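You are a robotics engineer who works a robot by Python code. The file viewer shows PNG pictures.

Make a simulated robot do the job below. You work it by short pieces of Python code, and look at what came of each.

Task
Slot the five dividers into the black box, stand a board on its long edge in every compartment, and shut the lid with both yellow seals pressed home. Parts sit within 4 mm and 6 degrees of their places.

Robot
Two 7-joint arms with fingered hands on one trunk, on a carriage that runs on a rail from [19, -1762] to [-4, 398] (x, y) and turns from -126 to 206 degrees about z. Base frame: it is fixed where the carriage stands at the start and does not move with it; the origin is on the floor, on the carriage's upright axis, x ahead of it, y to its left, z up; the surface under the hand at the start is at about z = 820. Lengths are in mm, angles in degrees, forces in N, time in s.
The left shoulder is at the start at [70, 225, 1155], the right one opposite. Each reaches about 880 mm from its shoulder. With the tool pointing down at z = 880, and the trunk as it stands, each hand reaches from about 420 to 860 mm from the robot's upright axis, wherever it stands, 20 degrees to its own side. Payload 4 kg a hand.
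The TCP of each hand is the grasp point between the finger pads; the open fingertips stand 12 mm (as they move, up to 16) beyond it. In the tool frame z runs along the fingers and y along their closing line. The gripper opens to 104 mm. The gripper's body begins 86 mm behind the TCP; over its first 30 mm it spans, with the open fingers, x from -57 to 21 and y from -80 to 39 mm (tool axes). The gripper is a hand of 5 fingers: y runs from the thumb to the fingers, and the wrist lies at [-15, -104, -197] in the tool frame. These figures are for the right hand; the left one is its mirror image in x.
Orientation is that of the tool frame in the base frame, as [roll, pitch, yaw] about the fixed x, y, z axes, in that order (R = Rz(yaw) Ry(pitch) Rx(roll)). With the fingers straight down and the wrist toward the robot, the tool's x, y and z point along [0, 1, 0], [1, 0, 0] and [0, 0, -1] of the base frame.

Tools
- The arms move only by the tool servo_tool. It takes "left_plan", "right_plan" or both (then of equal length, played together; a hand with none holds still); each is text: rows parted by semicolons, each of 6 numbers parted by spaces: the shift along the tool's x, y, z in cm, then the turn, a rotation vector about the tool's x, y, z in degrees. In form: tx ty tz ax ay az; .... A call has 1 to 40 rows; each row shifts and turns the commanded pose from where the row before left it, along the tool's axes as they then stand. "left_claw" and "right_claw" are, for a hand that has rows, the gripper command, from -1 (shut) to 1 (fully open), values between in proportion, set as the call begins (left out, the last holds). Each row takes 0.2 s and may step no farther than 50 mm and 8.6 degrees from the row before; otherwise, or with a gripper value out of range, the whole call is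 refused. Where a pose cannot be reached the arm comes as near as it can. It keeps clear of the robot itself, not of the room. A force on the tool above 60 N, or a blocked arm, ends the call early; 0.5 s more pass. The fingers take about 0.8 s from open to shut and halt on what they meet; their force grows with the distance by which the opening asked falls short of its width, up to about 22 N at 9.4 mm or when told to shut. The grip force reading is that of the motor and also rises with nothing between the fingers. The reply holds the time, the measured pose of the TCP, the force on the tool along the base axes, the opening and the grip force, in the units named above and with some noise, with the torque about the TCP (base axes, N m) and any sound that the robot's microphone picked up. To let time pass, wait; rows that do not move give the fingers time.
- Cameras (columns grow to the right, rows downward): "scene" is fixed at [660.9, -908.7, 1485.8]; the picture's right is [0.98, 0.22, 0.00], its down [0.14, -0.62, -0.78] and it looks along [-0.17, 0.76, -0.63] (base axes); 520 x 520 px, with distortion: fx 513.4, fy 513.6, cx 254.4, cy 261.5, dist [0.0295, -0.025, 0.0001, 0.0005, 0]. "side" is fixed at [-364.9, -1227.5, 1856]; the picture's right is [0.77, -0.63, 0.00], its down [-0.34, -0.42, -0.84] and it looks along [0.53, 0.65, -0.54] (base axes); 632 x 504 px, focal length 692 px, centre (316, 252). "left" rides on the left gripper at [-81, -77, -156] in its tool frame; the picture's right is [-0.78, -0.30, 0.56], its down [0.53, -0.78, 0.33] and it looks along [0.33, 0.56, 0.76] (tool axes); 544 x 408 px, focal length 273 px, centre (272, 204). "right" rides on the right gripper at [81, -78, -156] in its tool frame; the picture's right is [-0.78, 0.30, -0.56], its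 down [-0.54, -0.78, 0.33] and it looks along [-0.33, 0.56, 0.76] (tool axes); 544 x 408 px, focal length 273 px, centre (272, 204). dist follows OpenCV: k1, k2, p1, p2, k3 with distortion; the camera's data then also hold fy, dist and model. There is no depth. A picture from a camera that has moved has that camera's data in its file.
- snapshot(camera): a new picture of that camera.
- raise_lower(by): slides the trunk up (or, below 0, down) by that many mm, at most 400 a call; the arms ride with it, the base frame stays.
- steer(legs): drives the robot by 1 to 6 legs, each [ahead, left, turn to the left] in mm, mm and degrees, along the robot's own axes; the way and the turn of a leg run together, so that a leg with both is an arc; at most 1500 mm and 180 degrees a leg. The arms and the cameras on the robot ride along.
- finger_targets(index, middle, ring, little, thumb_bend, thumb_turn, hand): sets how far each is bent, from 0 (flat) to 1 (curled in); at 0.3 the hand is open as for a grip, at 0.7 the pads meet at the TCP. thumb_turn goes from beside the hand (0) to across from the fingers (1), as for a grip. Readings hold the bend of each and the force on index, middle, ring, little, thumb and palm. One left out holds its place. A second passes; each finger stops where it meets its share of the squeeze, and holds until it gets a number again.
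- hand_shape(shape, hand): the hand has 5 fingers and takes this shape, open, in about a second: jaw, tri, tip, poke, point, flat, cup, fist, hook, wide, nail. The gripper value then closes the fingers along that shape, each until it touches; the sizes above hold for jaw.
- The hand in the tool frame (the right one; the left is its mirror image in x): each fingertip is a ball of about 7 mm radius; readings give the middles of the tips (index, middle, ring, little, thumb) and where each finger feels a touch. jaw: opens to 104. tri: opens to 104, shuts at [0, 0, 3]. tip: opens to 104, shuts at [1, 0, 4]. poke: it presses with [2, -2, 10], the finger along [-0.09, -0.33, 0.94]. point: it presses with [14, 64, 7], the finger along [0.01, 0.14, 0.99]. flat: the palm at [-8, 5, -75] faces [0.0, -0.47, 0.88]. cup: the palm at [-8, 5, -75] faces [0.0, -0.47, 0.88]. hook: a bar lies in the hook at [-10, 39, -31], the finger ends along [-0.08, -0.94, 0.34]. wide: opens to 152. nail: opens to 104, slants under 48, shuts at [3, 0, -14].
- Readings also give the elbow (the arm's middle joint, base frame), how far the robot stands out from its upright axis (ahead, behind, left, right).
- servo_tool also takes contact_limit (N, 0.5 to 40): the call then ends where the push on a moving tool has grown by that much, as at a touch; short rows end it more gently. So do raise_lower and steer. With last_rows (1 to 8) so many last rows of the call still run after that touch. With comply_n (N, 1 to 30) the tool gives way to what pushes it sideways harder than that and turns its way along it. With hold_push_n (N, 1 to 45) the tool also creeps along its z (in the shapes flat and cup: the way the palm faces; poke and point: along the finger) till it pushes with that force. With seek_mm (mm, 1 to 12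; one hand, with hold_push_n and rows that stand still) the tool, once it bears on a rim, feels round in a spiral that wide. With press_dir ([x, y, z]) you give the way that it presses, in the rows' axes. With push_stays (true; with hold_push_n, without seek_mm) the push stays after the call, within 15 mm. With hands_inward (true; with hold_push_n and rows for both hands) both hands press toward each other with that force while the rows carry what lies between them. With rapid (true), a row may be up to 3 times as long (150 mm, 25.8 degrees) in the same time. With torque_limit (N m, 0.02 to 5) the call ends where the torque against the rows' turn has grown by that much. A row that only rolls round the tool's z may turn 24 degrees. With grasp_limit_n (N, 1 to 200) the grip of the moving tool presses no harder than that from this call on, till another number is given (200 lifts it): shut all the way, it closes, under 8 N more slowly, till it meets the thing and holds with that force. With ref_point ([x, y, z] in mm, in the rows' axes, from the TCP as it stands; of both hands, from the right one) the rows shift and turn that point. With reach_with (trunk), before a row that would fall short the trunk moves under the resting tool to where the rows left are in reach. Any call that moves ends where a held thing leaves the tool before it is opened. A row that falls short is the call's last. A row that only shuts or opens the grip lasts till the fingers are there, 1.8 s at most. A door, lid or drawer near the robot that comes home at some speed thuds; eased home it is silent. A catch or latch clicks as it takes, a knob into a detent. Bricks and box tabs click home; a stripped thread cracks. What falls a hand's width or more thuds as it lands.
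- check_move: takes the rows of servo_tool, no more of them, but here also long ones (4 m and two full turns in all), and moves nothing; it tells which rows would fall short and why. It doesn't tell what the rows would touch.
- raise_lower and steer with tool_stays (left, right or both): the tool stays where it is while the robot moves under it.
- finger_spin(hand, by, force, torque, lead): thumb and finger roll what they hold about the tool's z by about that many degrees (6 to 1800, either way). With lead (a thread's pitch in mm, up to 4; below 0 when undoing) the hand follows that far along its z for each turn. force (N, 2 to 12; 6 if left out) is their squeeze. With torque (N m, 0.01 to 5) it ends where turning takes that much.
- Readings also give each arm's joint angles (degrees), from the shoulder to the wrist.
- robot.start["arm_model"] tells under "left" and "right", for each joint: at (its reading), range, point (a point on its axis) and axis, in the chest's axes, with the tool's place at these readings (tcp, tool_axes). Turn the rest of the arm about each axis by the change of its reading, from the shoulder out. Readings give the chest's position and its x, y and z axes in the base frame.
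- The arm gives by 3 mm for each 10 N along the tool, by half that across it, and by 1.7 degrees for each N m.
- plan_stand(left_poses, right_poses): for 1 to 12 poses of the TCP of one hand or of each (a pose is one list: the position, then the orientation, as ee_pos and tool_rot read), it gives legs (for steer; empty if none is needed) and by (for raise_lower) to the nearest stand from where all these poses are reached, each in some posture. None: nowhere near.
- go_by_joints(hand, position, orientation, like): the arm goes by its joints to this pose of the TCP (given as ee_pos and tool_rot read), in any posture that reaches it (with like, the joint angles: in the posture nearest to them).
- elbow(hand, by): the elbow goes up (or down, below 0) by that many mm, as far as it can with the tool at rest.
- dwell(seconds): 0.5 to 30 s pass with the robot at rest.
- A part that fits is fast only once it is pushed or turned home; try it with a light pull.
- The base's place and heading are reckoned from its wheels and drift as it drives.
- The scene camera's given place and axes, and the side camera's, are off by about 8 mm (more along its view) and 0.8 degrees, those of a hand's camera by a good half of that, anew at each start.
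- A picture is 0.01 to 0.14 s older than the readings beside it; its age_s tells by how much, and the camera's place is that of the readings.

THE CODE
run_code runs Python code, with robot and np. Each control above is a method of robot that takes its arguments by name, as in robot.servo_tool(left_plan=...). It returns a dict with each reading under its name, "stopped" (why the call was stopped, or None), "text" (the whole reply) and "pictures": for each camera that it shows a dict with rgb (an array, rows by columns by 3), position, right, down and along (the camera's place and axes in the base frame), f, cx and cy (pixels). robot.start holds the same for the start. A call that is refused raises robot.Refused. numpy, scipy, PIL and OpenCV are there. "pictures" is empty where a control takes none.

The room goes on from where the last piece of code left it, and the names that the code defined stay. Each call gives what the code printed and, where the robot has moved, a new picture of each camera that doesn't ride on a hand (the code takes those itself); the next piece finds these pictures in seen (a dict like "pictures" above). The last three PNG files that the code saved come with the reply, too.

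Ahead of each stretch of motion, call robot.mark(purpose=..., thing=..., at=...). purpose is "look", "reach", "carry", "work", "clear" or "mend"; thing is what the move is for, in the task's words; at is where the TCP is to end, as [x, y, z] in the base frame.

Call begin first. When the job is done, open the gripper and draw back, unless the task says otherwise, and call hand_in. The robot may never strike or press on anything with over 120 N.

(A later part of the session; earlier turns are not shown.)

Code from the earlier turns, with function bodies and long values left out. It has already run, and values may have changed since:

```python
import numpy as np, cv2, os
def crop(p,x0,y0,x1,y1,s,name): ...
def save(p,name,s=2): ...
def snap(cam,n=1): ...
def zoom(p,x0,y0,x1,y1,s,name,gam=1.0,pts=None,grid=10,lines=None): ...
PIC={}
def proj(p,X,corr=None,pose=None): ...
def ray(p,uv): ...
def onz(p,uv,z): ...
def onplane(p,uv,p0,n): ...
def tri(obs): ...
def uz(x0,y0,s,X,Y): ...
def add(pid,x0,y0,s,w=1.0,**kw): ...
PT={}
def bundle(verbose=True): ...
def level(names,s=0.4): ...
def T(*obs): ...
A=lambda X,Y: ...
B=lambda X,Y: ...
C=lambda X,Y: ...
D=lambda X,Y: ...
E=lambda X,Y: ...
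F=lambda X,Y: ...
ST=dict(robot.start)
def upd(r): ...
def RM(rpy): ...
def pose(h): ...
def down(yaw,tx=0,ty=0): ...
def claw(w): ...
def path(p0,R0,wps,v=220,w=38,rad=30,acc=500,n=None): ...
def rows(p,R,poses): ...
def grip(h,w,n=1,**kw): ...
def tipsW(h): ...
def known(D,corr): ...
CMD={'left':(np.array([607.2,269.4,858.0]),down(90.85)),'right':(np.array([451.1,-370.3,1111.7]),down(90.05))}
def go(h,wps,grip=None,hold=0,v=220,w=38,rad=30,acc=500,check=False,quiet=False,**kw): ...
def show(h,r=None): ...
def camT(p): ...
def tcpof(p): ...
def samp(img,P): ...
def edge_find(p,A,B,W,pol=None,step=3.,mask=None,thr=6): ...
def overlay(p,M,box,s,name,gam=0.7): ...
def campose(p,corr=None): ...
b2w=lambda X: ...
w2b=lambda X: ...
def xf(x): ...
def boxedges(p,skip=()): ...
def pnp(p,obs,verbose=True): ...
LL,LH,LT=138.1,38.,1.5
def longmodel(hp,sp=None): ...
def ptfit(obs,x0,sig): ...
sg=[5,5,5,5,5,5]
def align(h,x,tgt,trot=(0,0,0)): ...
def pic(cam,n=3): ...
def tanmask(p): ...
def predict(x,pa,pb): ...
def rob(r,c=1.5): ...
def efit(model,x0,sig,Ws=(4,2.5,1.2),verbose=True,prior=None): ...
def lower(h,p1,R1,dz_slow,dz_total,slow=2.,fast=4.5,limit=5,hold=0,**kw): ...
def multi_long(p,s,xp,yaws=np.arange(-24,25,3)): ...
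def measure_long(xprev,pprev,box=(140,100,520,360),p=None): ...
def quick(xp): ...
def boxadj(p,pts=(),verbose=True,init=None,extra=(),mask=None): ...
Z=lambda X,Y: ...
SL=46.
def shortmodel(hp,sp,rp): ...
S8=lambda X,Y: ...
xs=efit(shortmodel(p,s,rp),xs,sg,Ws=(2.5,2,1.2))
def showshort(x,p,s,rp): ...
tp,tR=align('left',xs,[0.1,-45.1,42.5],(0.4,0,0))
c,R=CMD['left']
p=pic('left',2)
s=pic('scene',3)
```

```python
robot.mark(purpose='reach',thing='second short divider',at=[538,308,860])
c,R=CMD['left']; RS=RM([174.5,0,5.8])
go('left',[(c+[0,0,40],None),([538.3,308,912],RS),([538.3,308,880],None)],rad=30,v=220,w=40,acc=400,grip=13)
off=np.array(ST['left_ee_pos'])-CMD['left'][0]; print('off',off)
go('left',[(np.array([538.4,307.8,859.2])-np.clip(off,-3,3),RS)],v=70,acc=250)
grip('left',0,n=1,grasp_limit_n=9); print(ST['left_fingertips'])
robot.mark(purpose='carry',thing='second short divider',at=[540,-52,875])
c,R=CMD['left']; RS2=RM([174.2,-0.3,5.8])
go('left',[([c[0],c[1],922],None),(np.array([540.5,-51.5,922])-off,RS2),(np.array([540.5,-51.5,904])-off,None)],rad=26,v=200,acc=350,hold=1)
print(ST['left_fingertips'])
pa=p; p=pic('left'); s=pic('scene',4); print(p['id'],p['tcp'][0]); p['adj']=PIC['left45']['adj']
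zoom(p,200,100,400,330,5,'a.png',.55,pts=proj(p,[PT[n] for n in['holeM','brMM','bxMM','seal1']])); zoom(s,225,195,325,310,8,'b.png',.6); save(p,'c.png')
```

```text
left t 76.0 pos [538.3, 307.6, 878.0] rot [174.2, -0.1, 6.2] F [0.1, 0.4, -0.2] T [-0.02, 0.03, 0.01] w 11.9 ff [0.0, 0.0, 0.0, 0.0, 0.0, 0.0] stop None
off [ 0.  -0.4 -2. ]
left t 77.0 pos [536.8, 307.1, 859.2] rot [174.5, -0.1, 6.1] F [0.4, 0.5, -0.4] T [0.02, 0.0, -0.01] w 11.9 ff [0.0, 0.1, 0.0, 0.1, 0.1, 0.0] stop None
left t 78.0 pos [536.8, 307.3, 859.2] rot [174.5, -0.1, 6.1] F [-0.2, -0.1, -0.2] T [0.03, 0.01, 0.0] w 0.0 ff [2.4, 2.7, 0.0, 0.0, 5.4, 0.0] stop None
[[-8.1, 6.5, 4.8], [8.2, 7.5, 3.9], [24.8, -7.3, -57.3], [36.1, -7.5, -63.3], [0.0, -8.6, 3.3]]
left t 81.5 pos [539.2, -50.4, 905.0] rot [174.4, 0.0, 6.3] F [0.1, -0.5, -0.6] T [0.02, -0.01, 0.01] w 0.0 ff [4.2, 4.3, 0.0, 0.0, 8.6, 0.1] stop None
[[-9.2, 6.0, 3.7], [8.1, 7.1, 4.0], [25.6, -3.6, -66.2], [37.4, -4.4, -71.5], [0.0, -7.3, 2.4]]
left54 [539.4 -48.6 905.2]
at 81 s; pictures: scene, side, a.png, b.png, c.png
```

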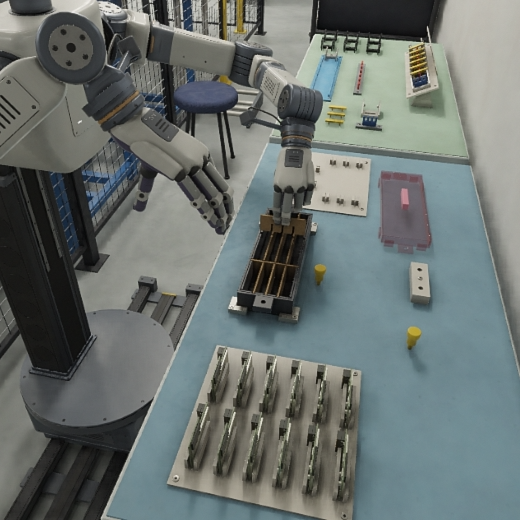

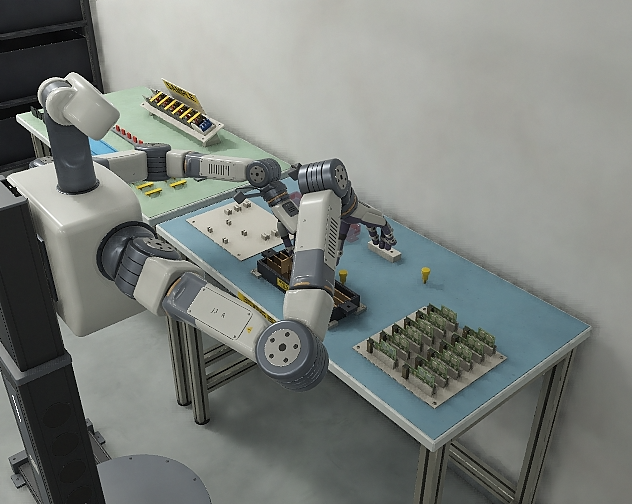

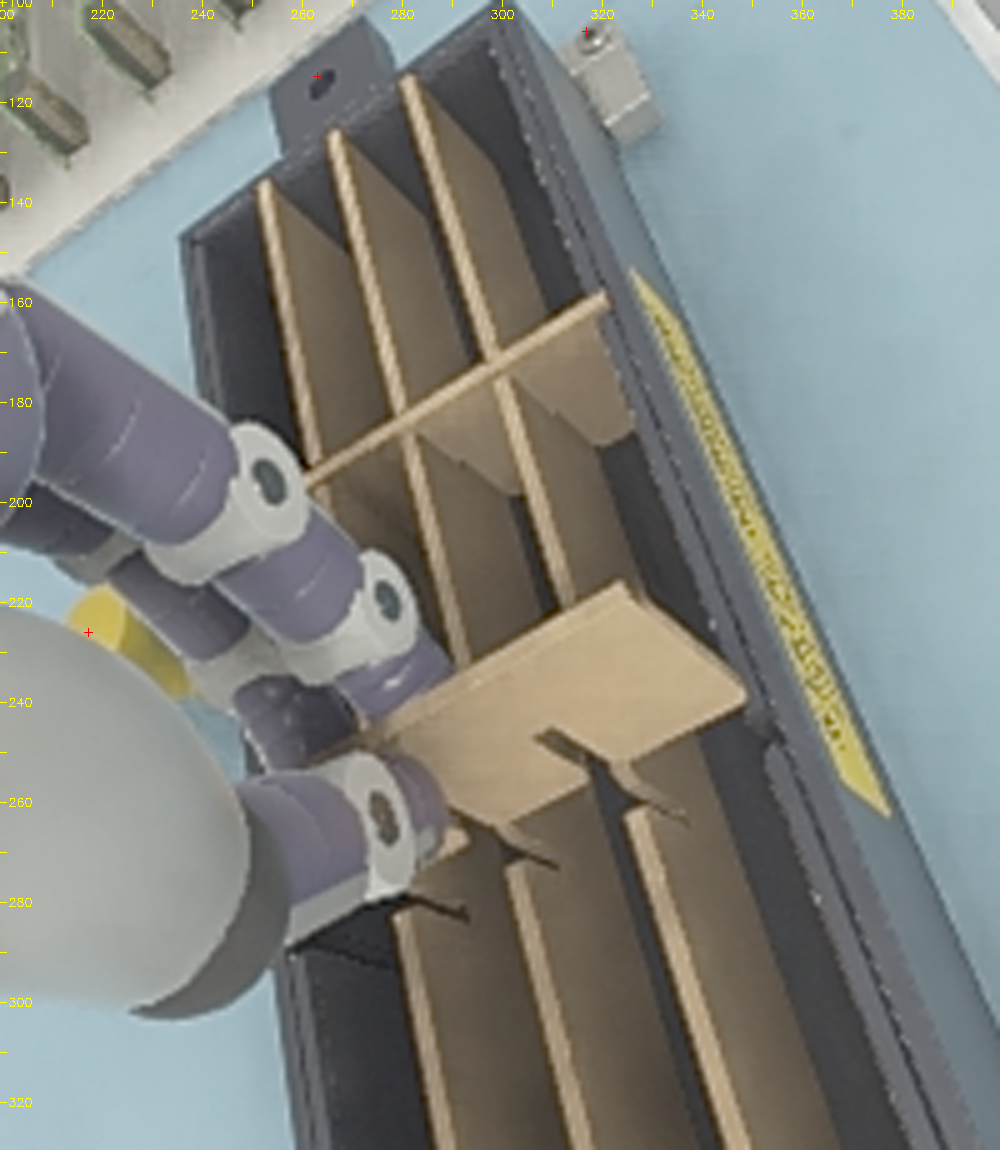

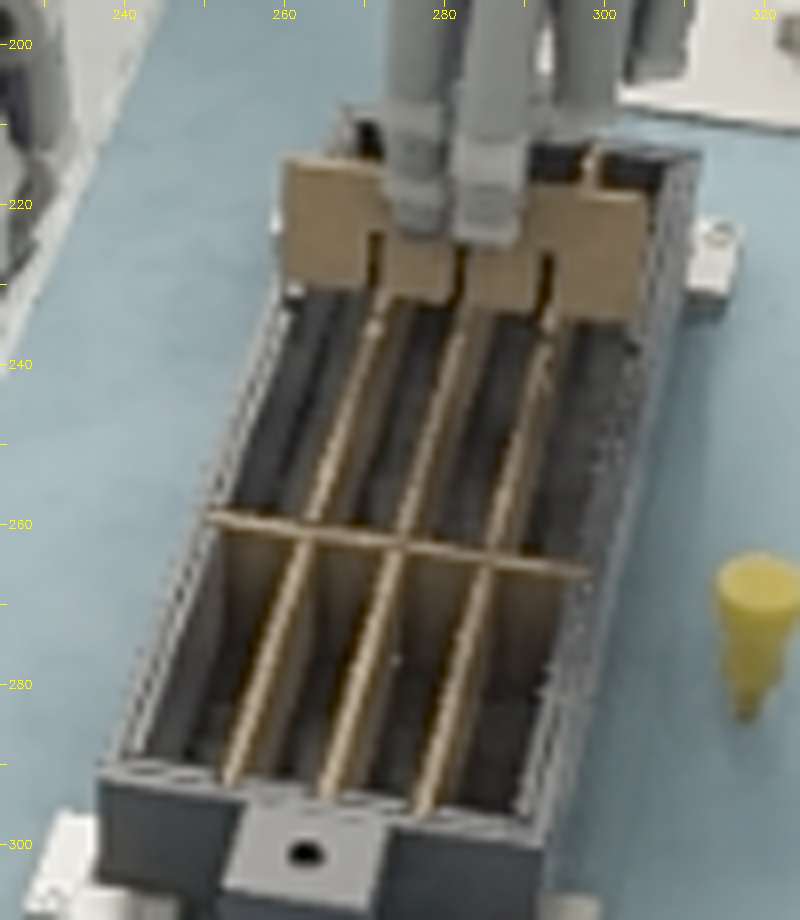

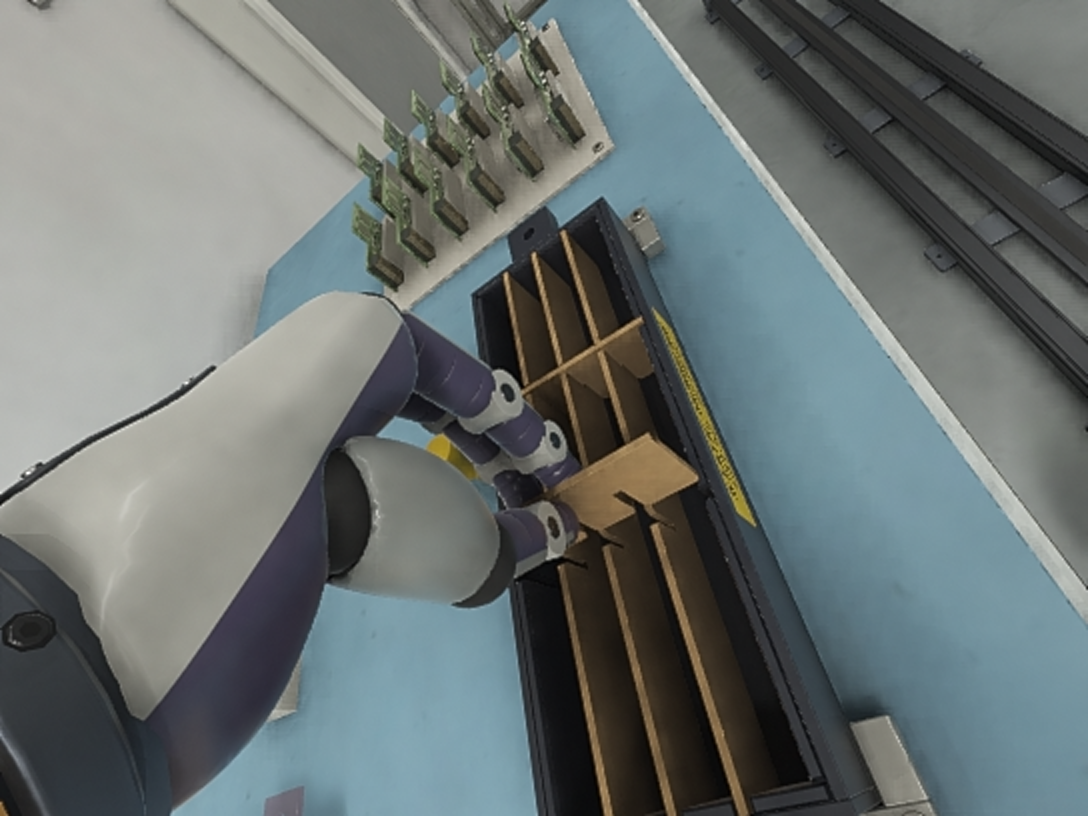

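```python
Z=lambda X,Y:uz(200,100,5,X,Y)
pts=[(PT['holeM'],Z(322,84)),(PT['bxPM'],Z(179,237)),(b2w([-22.4,-45.1,.5]),Z(497,365)),(b2w([0,-45.1,.5]),Z(404,421)),(b2w([-22.4,48.3,.5]),Z(637,816)),(b2w([0,48.3,.5]),Z(517,871)),(b2w([22.4,48.3,.5]),Z(403,919))]
boxadj(p,pts,init=p['adj'])
xs2=ptfit([(p,[-SL,-LT,0],Z(620,579)),(s,[-SL,0,0],S8(283,157)),(s,[SL,0,0],S8(651,197)),(s,[-SL,-LT,-LH],S8(281,283)),(s,[SL,-LT,-LH],S8(641,325)),(p,[-22.5,LT,-19],Z(543,739))],np.array([0,45,46,0,0,0.]),np.array([5,5,5,5,5,5.]))
print(xs2)
xs2=efit(shortmodel(p,s,None),xs2,sg,Ws=(2.5,2,1.2)); print(np.round(xs2,2).tolist(),w2b(p['tcp'][0]))
showshort(xs2,p,s,None)
```

```text
adj [1.15, -5.17, 4.09, -0.2, -0.18, 0.24] [(31, 0.06), (10, 0.09), (5, -0.03), (7, -0.04), 0, 0, (3, 0.19), (6, -0.17), 0, 0] [[-0.1, -0.6], [-0.4, -0.2], [0.6, 0.1], [0.4, 0.5], [0.6, -0.3], [-0.3, -0.5], [-0.3, -0.2]]
[-0.6 43.1 48.   2.9 -0.5  2.5]
edges [(9, -0.02, 0.05), (8, -0.08, 0.21), (5, 0.0, 0.02), (4, -0.01, 0.04), (1, -0.31, 0.31), (2, -0.02, 0.07), (4, -0.47, 0.47), (2, -0.07, 0.07), (1, 0.12, 0.12), (4, 0.09, 0.17)]
sd [0.17, 0.33, 0.42, 0.26, 0.48, 0.48]
[-1.15, 43.75, 48.27, 0.33, 0.22, 2.7] [-0.5 48.6 42.7]
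[-47.3  41.8  10.5]
[44.6 46.1 10.1]
at 81 s; pictures: a.png
```

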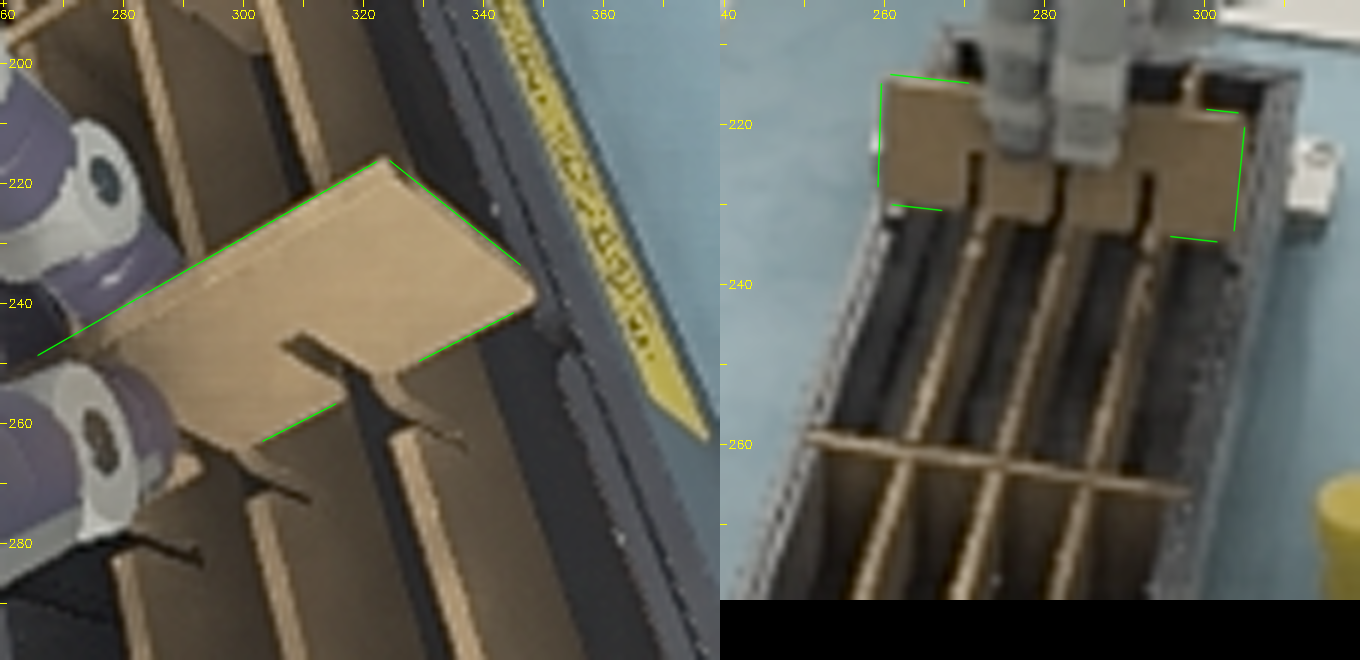

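```python
tp,tR=align('left',xs2,[0.2,45.1,43.],(0,0,0)); pa=p
r=lower('left',tp,tR,12,26,fast=3.5,limit=5)
p=pic('left',2); s=pic('scene',3); zoom(p,240,140,400,320,6,'a.png',.55); zoom(s,225,195,325,310,8,'b.png',.6); print(ST['left_fingertips'])
```

```text
left t 83.6 pos [540.2, -50.4, 892.3] rot [173.7, -0.4, 3.5] F [-2.2, -0.1, 1.7] T [0.0, -0.01, 0.04] w 0.0 ff [4.0, 4.6, 0.1, 0.1, 8.5, 0.0] stop stopped in row 8 (left hand): the force on the tool changed by as much as was asked; the commanded pose now lies on the row's line, as far along as the tool got
   > stopped in row 8 (left hand): the force on the tool changed by as much as was asked; the commanded pose now lies on the row's line, as far along as the tool got
[[-9.2, 6.0, 3.7], [8.1, 7.1, 4.0], [25.6, -3.6, -66.2], [37.4, -4.4, -71.5], [-1.1, -6.8, 2.7]]
at 84 s; pictures: scene, side, a.png, b.png
```

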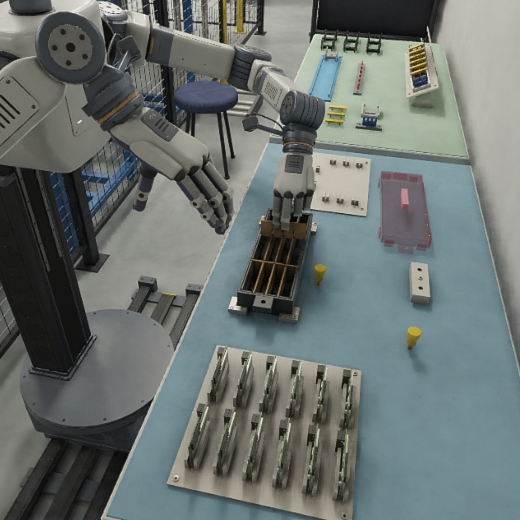

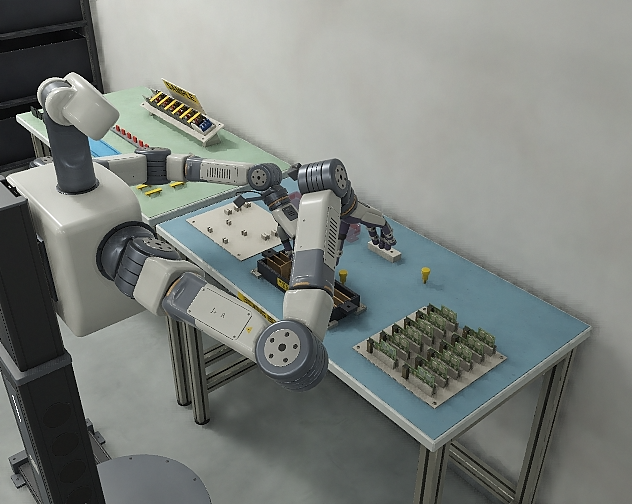

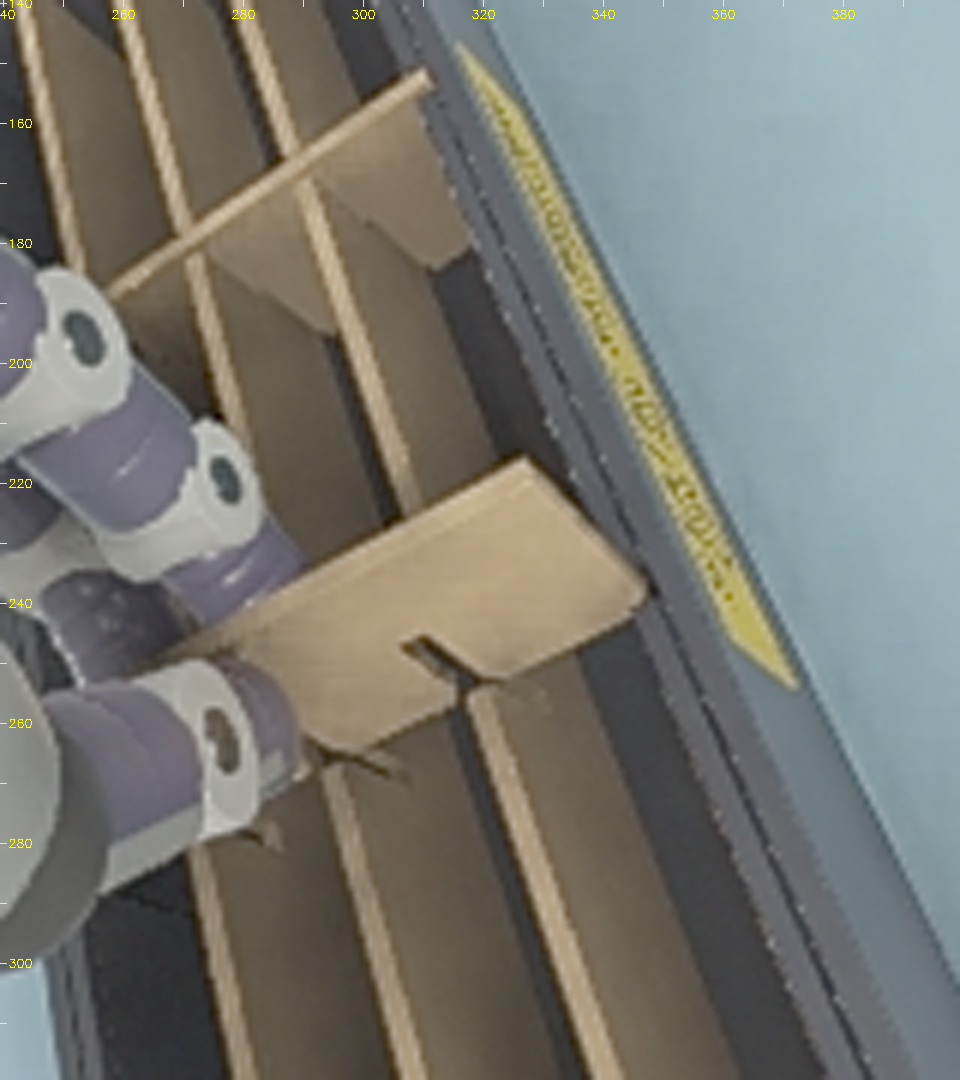

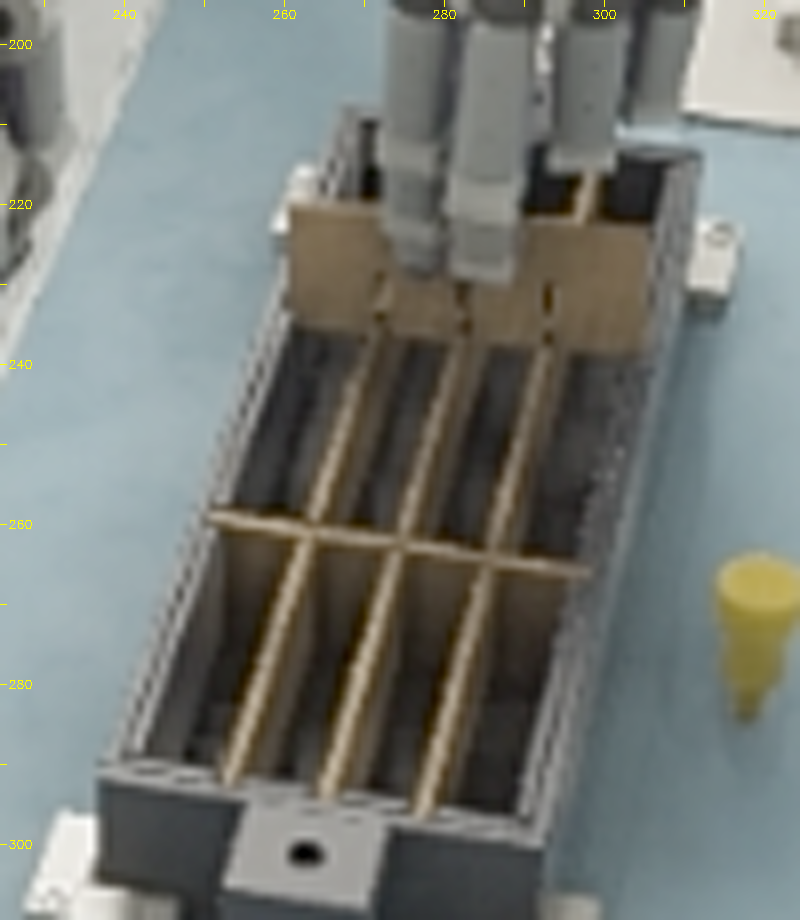

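```python
c,R=CMD['left']
r=lower('left',c+[-1.2,0,-0.8],R,5,16,slow=2.5,fast=3.7,limit=5)
p=pic('left',2); s=pic('scene',3); zoom(p,240,140,400,320,6,'a.png',.55); zoom(s,225,195,325,310,8,'b.png',.6); print(ST['left_fingertips'])
```

```text
left t 85.3 pos [538.7, -50.4, 884.9] rot [173.7, -0.4, 3.4] F [-3.5, 0.7, 1.5] T [0.01, -0.01, -0.05] w 0.0 ff [4.0, 4.7, 0.1, 0.0, 8.7, 0.0] stop stopped in row 6 (left hand): the force on the tool changed by as much as was asked; the commanded pose now lies on the row's line, as far along as the tool got
   > stopped in row 6 (left hand): the force on the tool changed by as much as was asked; the commanded pose now lies on the row's line, as far along as the tool got
[[-9.2, 6.0, 3.7], [8.1, 7.1, 4.0], [25.6, -3.6, -66.2], [37.4, -4.4, -71.5], [-1.1, -6.8, 2.7]]
at 85 s; pictures: scene, side, a.png, b.png
```

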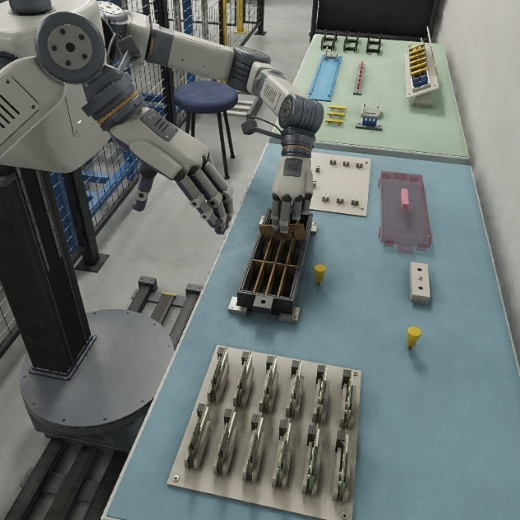

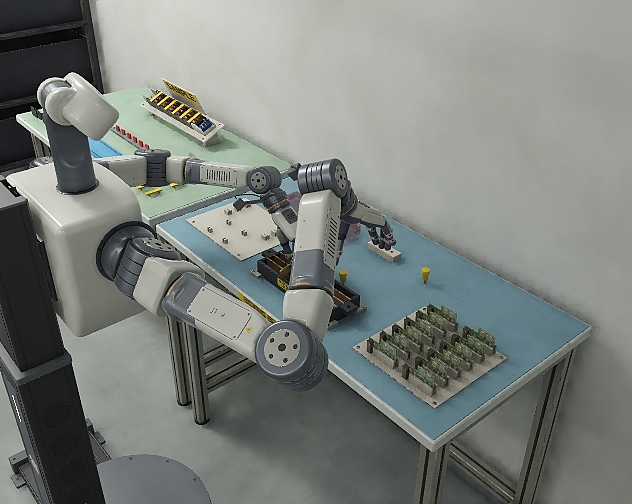

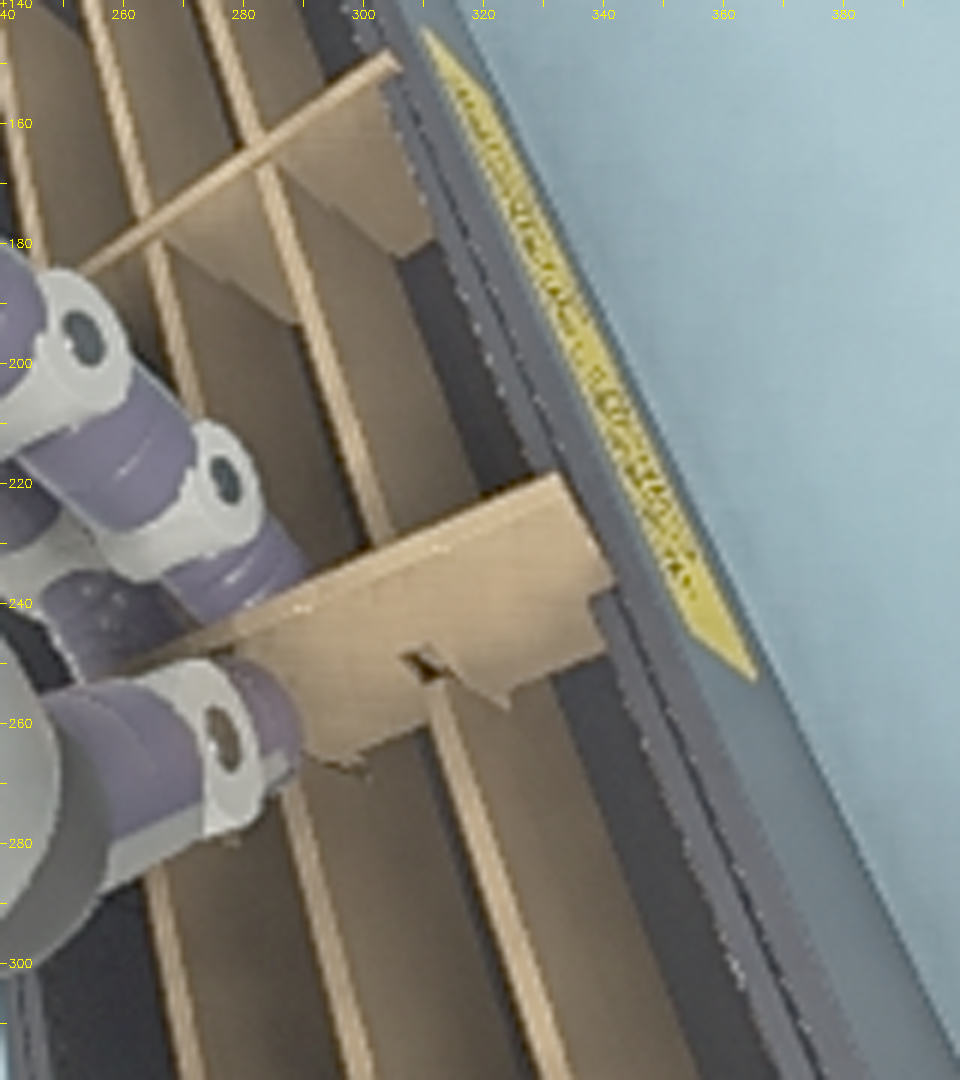

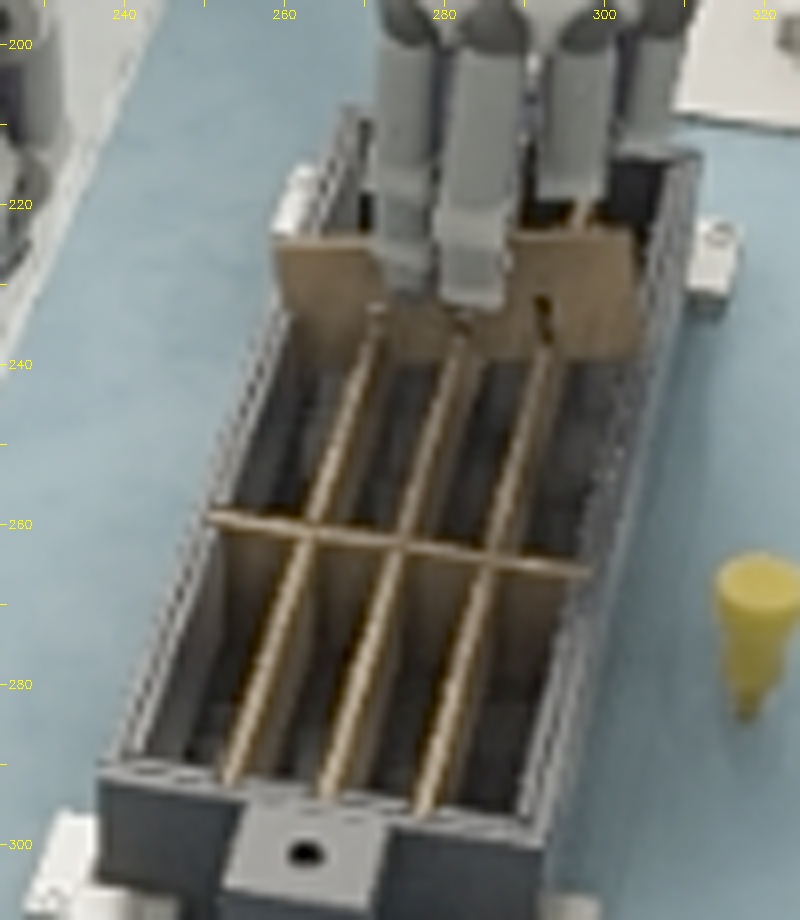

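```python
def fit_short(xprev,pprev,guess=None,p=None):
    if p is None: p=pic('left',3)
    s=pic('scene',5); boxadj(p,init=pprev['adj'])
    xp=predict(xprev,pprev,p)
    if guess is not None: xp=guess(p,s,xp)
    x=efit(shortmodel(p,s,None),xp,sg,Ws=(3,2,1.2)); print(np.round(xp,2).tolist(),np.round(x,2).tolist(),w2b(p['tcp'][0]))
    showshort(x,p,s,None); return x,p,s
Z6=lambda X,Y:uz(240,140,6,X,Y)
g=lambda p,s,xp: ptfit([(p,[-SL,-LT,0],Z6(558,470)),(s,[-SL,0,0],S8(274,240)),(s,[SL,0,0],S8(631,229)),(s,[SL,-LT,-LH],S8(645,359)),(p,[-22.5,LT,-19],Z6(410,657))],xp,np.array([5,3,5,5,15,5.]))
xs3,p,s=fit_short(xs2,pa,g)
d=pic('side',4); zoom(d,250,235,310,295,14,'b.png',.6); zoom(s,270,210,320,250,18,'c.png',.6,pts=proj(s,[b2w([45,45.1,0]),b2w([22.4,45.1,0]),b2w([0,45.1,0])]))
```

```text
adj [2.73, -0.41, -0.01, 0.17, -0.02, 0.01] [(28, -0.01), (7, -0.03), (6, -0.01), (7, -0.18), 0, 0, (3, 0.06), (6, 0.22), 0, 0] []
edges [(12, -0.02, 0.05), (8, -0.08, 0.1), (5, -0.0, 0.07), (4, 0.03, 0.05), (2, -0.69, 0.69), (2, 0.18, 0.18), (3, -0.77, 0.77), (2, -0.14, 0.14), 0, (4, 0.04, 0.15)]
sd [0.16, 0.33, 0.49, 0.27, 0.44, 0.48]
[-5.04, 45.58, 28.0, 3.23, -12.29, -0.93] [-5.58, 46.74, 27.48, -0.07, -11.92, 0.75] [-1.2 48.1 24.1]
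[-42.7  46.2 -19.2]
[47.3 47.4 -0.2]
at 85 s; pictures: a.png, b.png, c.png
```

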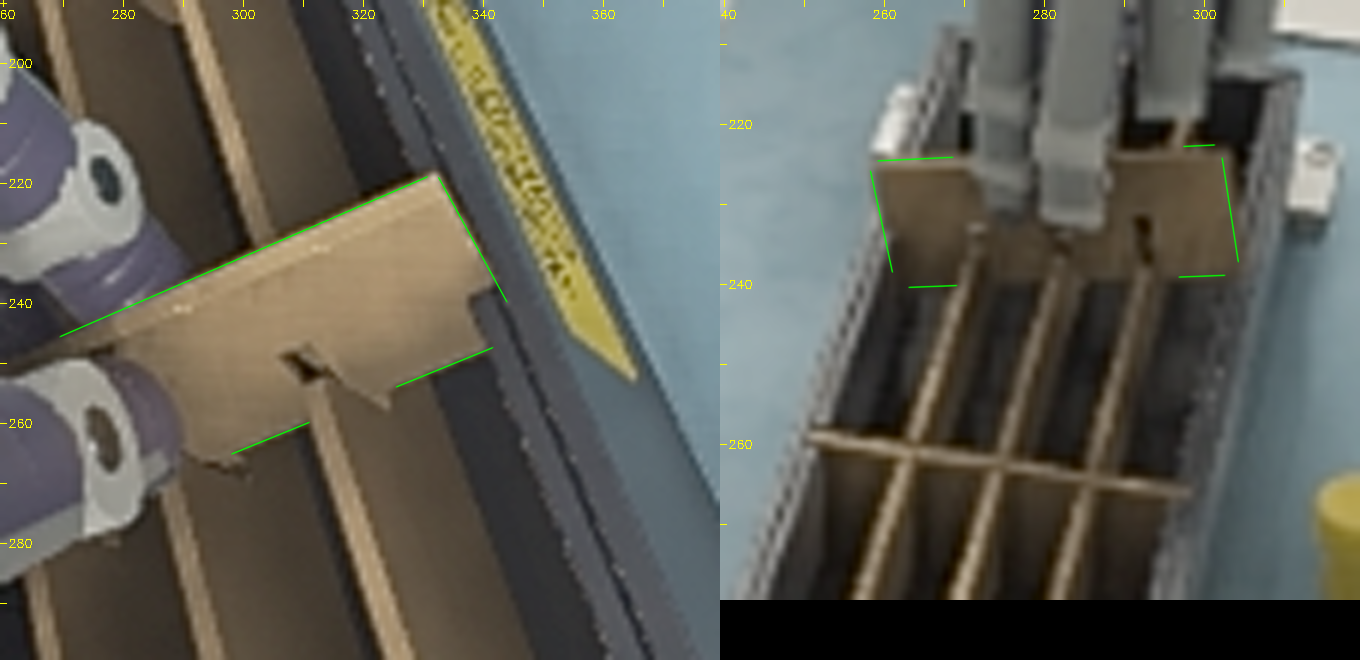

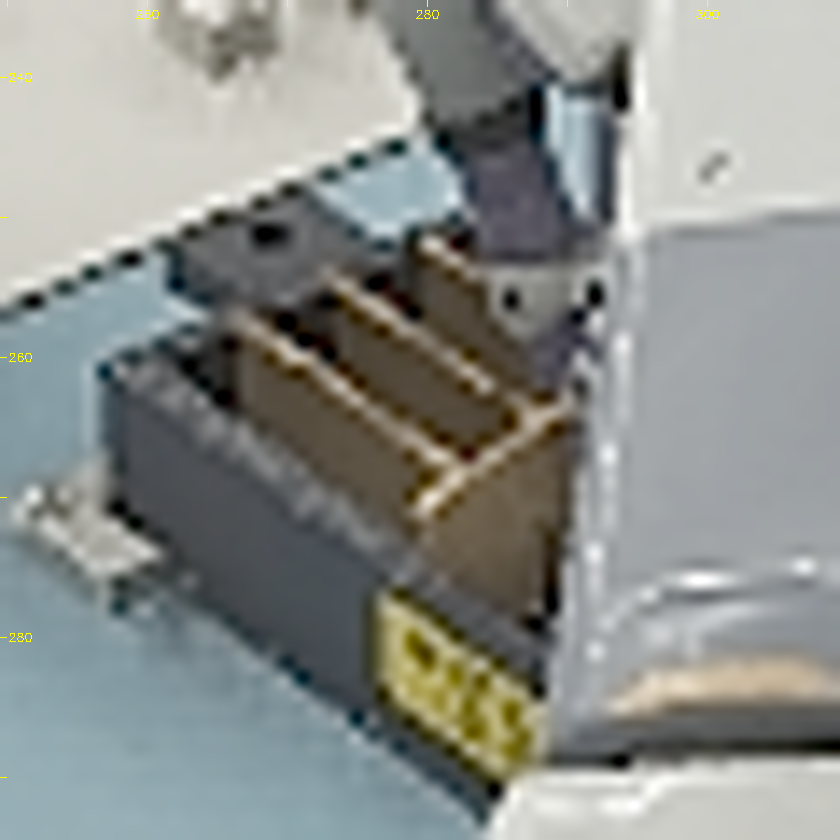

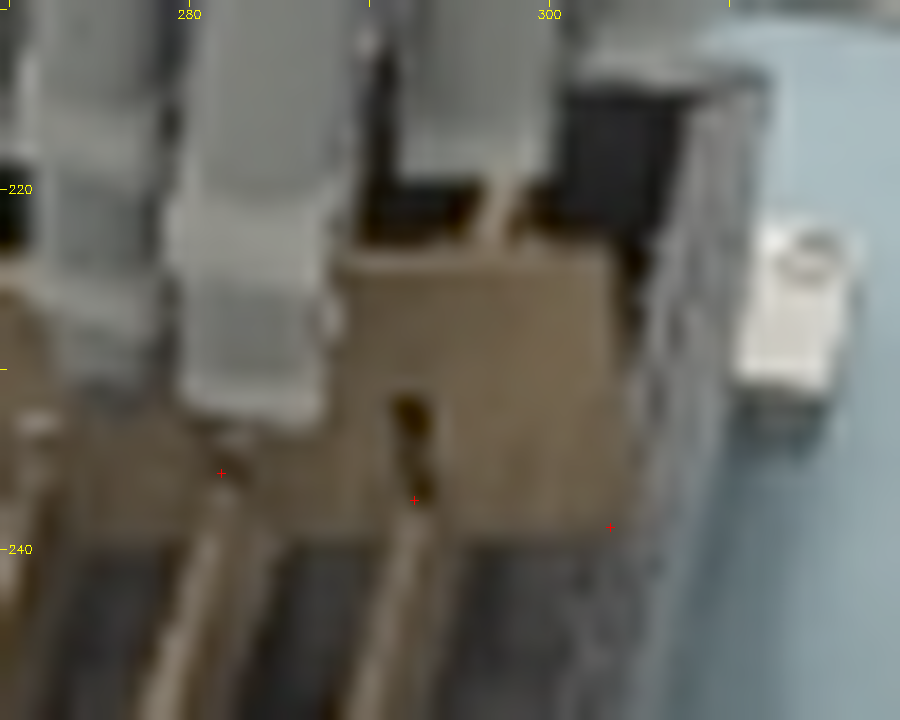

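```python
robot.mark(purpose='mend',thing='second short divider',at=[544,-52,898])
tp,tR=align('left',xs3,[-0.5,45.4,40.5],(0,0,0)); pa=p
print(tp,tR.as_euler('xyz',degrees=True))
go('left',[(tp,tR)],v=20,w=10,acc=100,hold=1)
xs4,p,s=fit_short(xs3,pa)
```

```text
[543.  -51.8 897.1] [174.2  11.5   2.7]
left t 87.3 pos [544.6, -51.5, 897.1] rot [174.4, 11.4, 2.7] F [-1.1, 0.4, 1.4] T [0.0, 0.03, -0.01] w 0.0 ff [4.6, 4.0, 0.0, 0.0, 9.0, 0.0] stop None
adj [1.79, -2.14, -1.85, 0.16, -0.02, -0.04] [(29, -0.01), (6, -0.11), (6, 0.17), (6, 0.02), (12, -0.01), 0, (3, 0.21), (5, -0.26), 0, 0] []
edges [(1, 0.02, 0.02), (7, -0.07, 0.08), (5, 0.03, 0.03), (4, -0.09, 0.09), (3, -0.22, 0.43), (2, 0.08, 0.08), (1, -0.88, 0.88), (2, -0.11, 0.12), (2, 0.11, 0.13), (4, 0.59, 0.59)]
sd [0.14, 0.44, 0.4, 0.46, 0.4, 0.54]
[1.78, 46.83, 37.69, 0.27, 0.01, -0.13] [1.74, 46.98, 38.67, -1.28, 2.08, 1.87] [ 5.4 48.1 33.5]
[-45.6  44.6   2.4]
[46.3 47.6 -1. ]
at 87 s; pictures: scene, side, a.png
```

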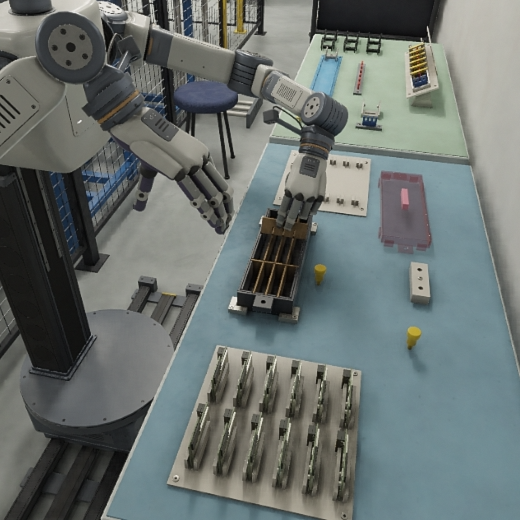

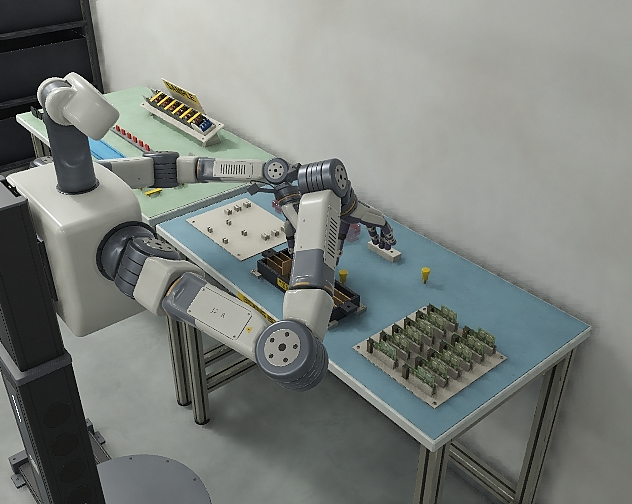

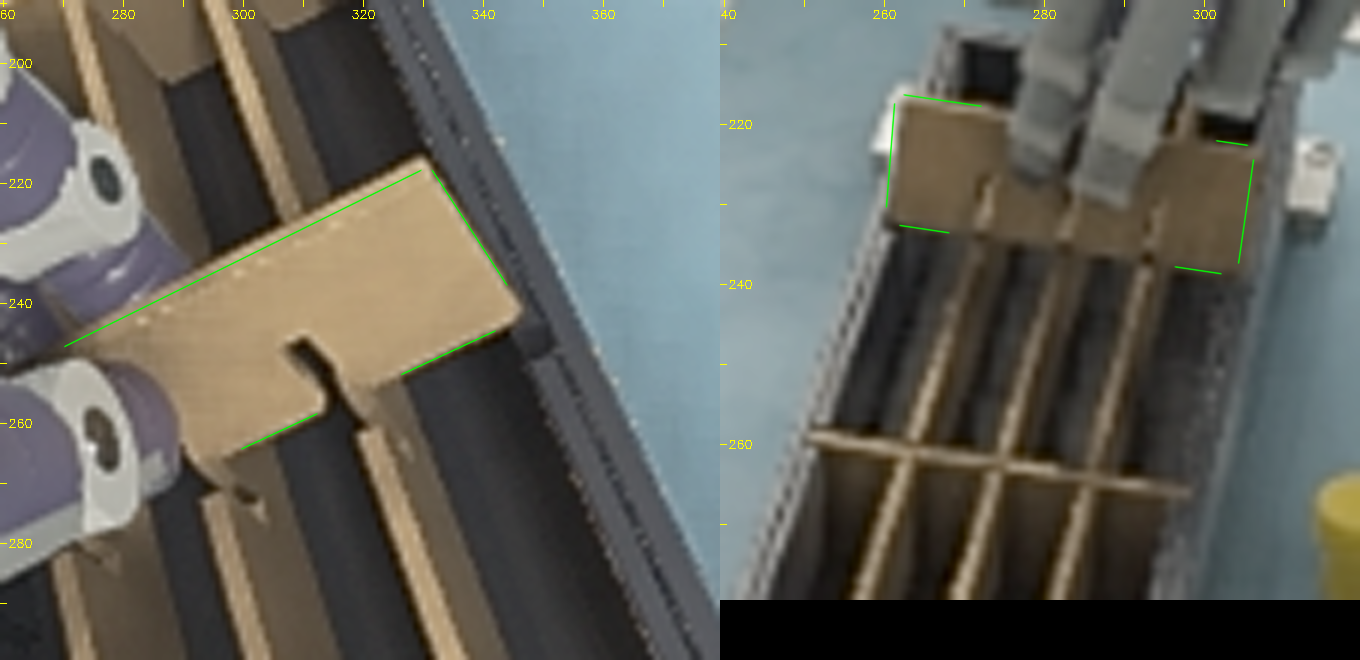

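```python
B3=[b2w(q) for q in[[-22.4,-45.1,.5],[0,-45.1,.5],[-22.4,48.3,.5],[0,48.3,.5],[22.4,48.3,.5],[-45,45.1,0]]]
zoom(p,220,100,400,300,6,'a.png',.5,pts=proj(p,B3+[PT['holeM'],PT['bxPM']]))
zoom(p,240,290,440,408,5,'b.png',.5,pts=proj(p,[PT['bxMP'],PT['bxPP']]))
zoom(s,250,205,320,250,15,'c.png',.6,pts=proj(s,[b2w([45,45.1,0]),b2w([22.4,45.1,0]),b2w([0,45.1,0]),b2w([-22.4,45.1,0]),b2w([-45,45.1,0])]))
```

```text
at 87 s; pictures: a.png, b.png, c.png
```

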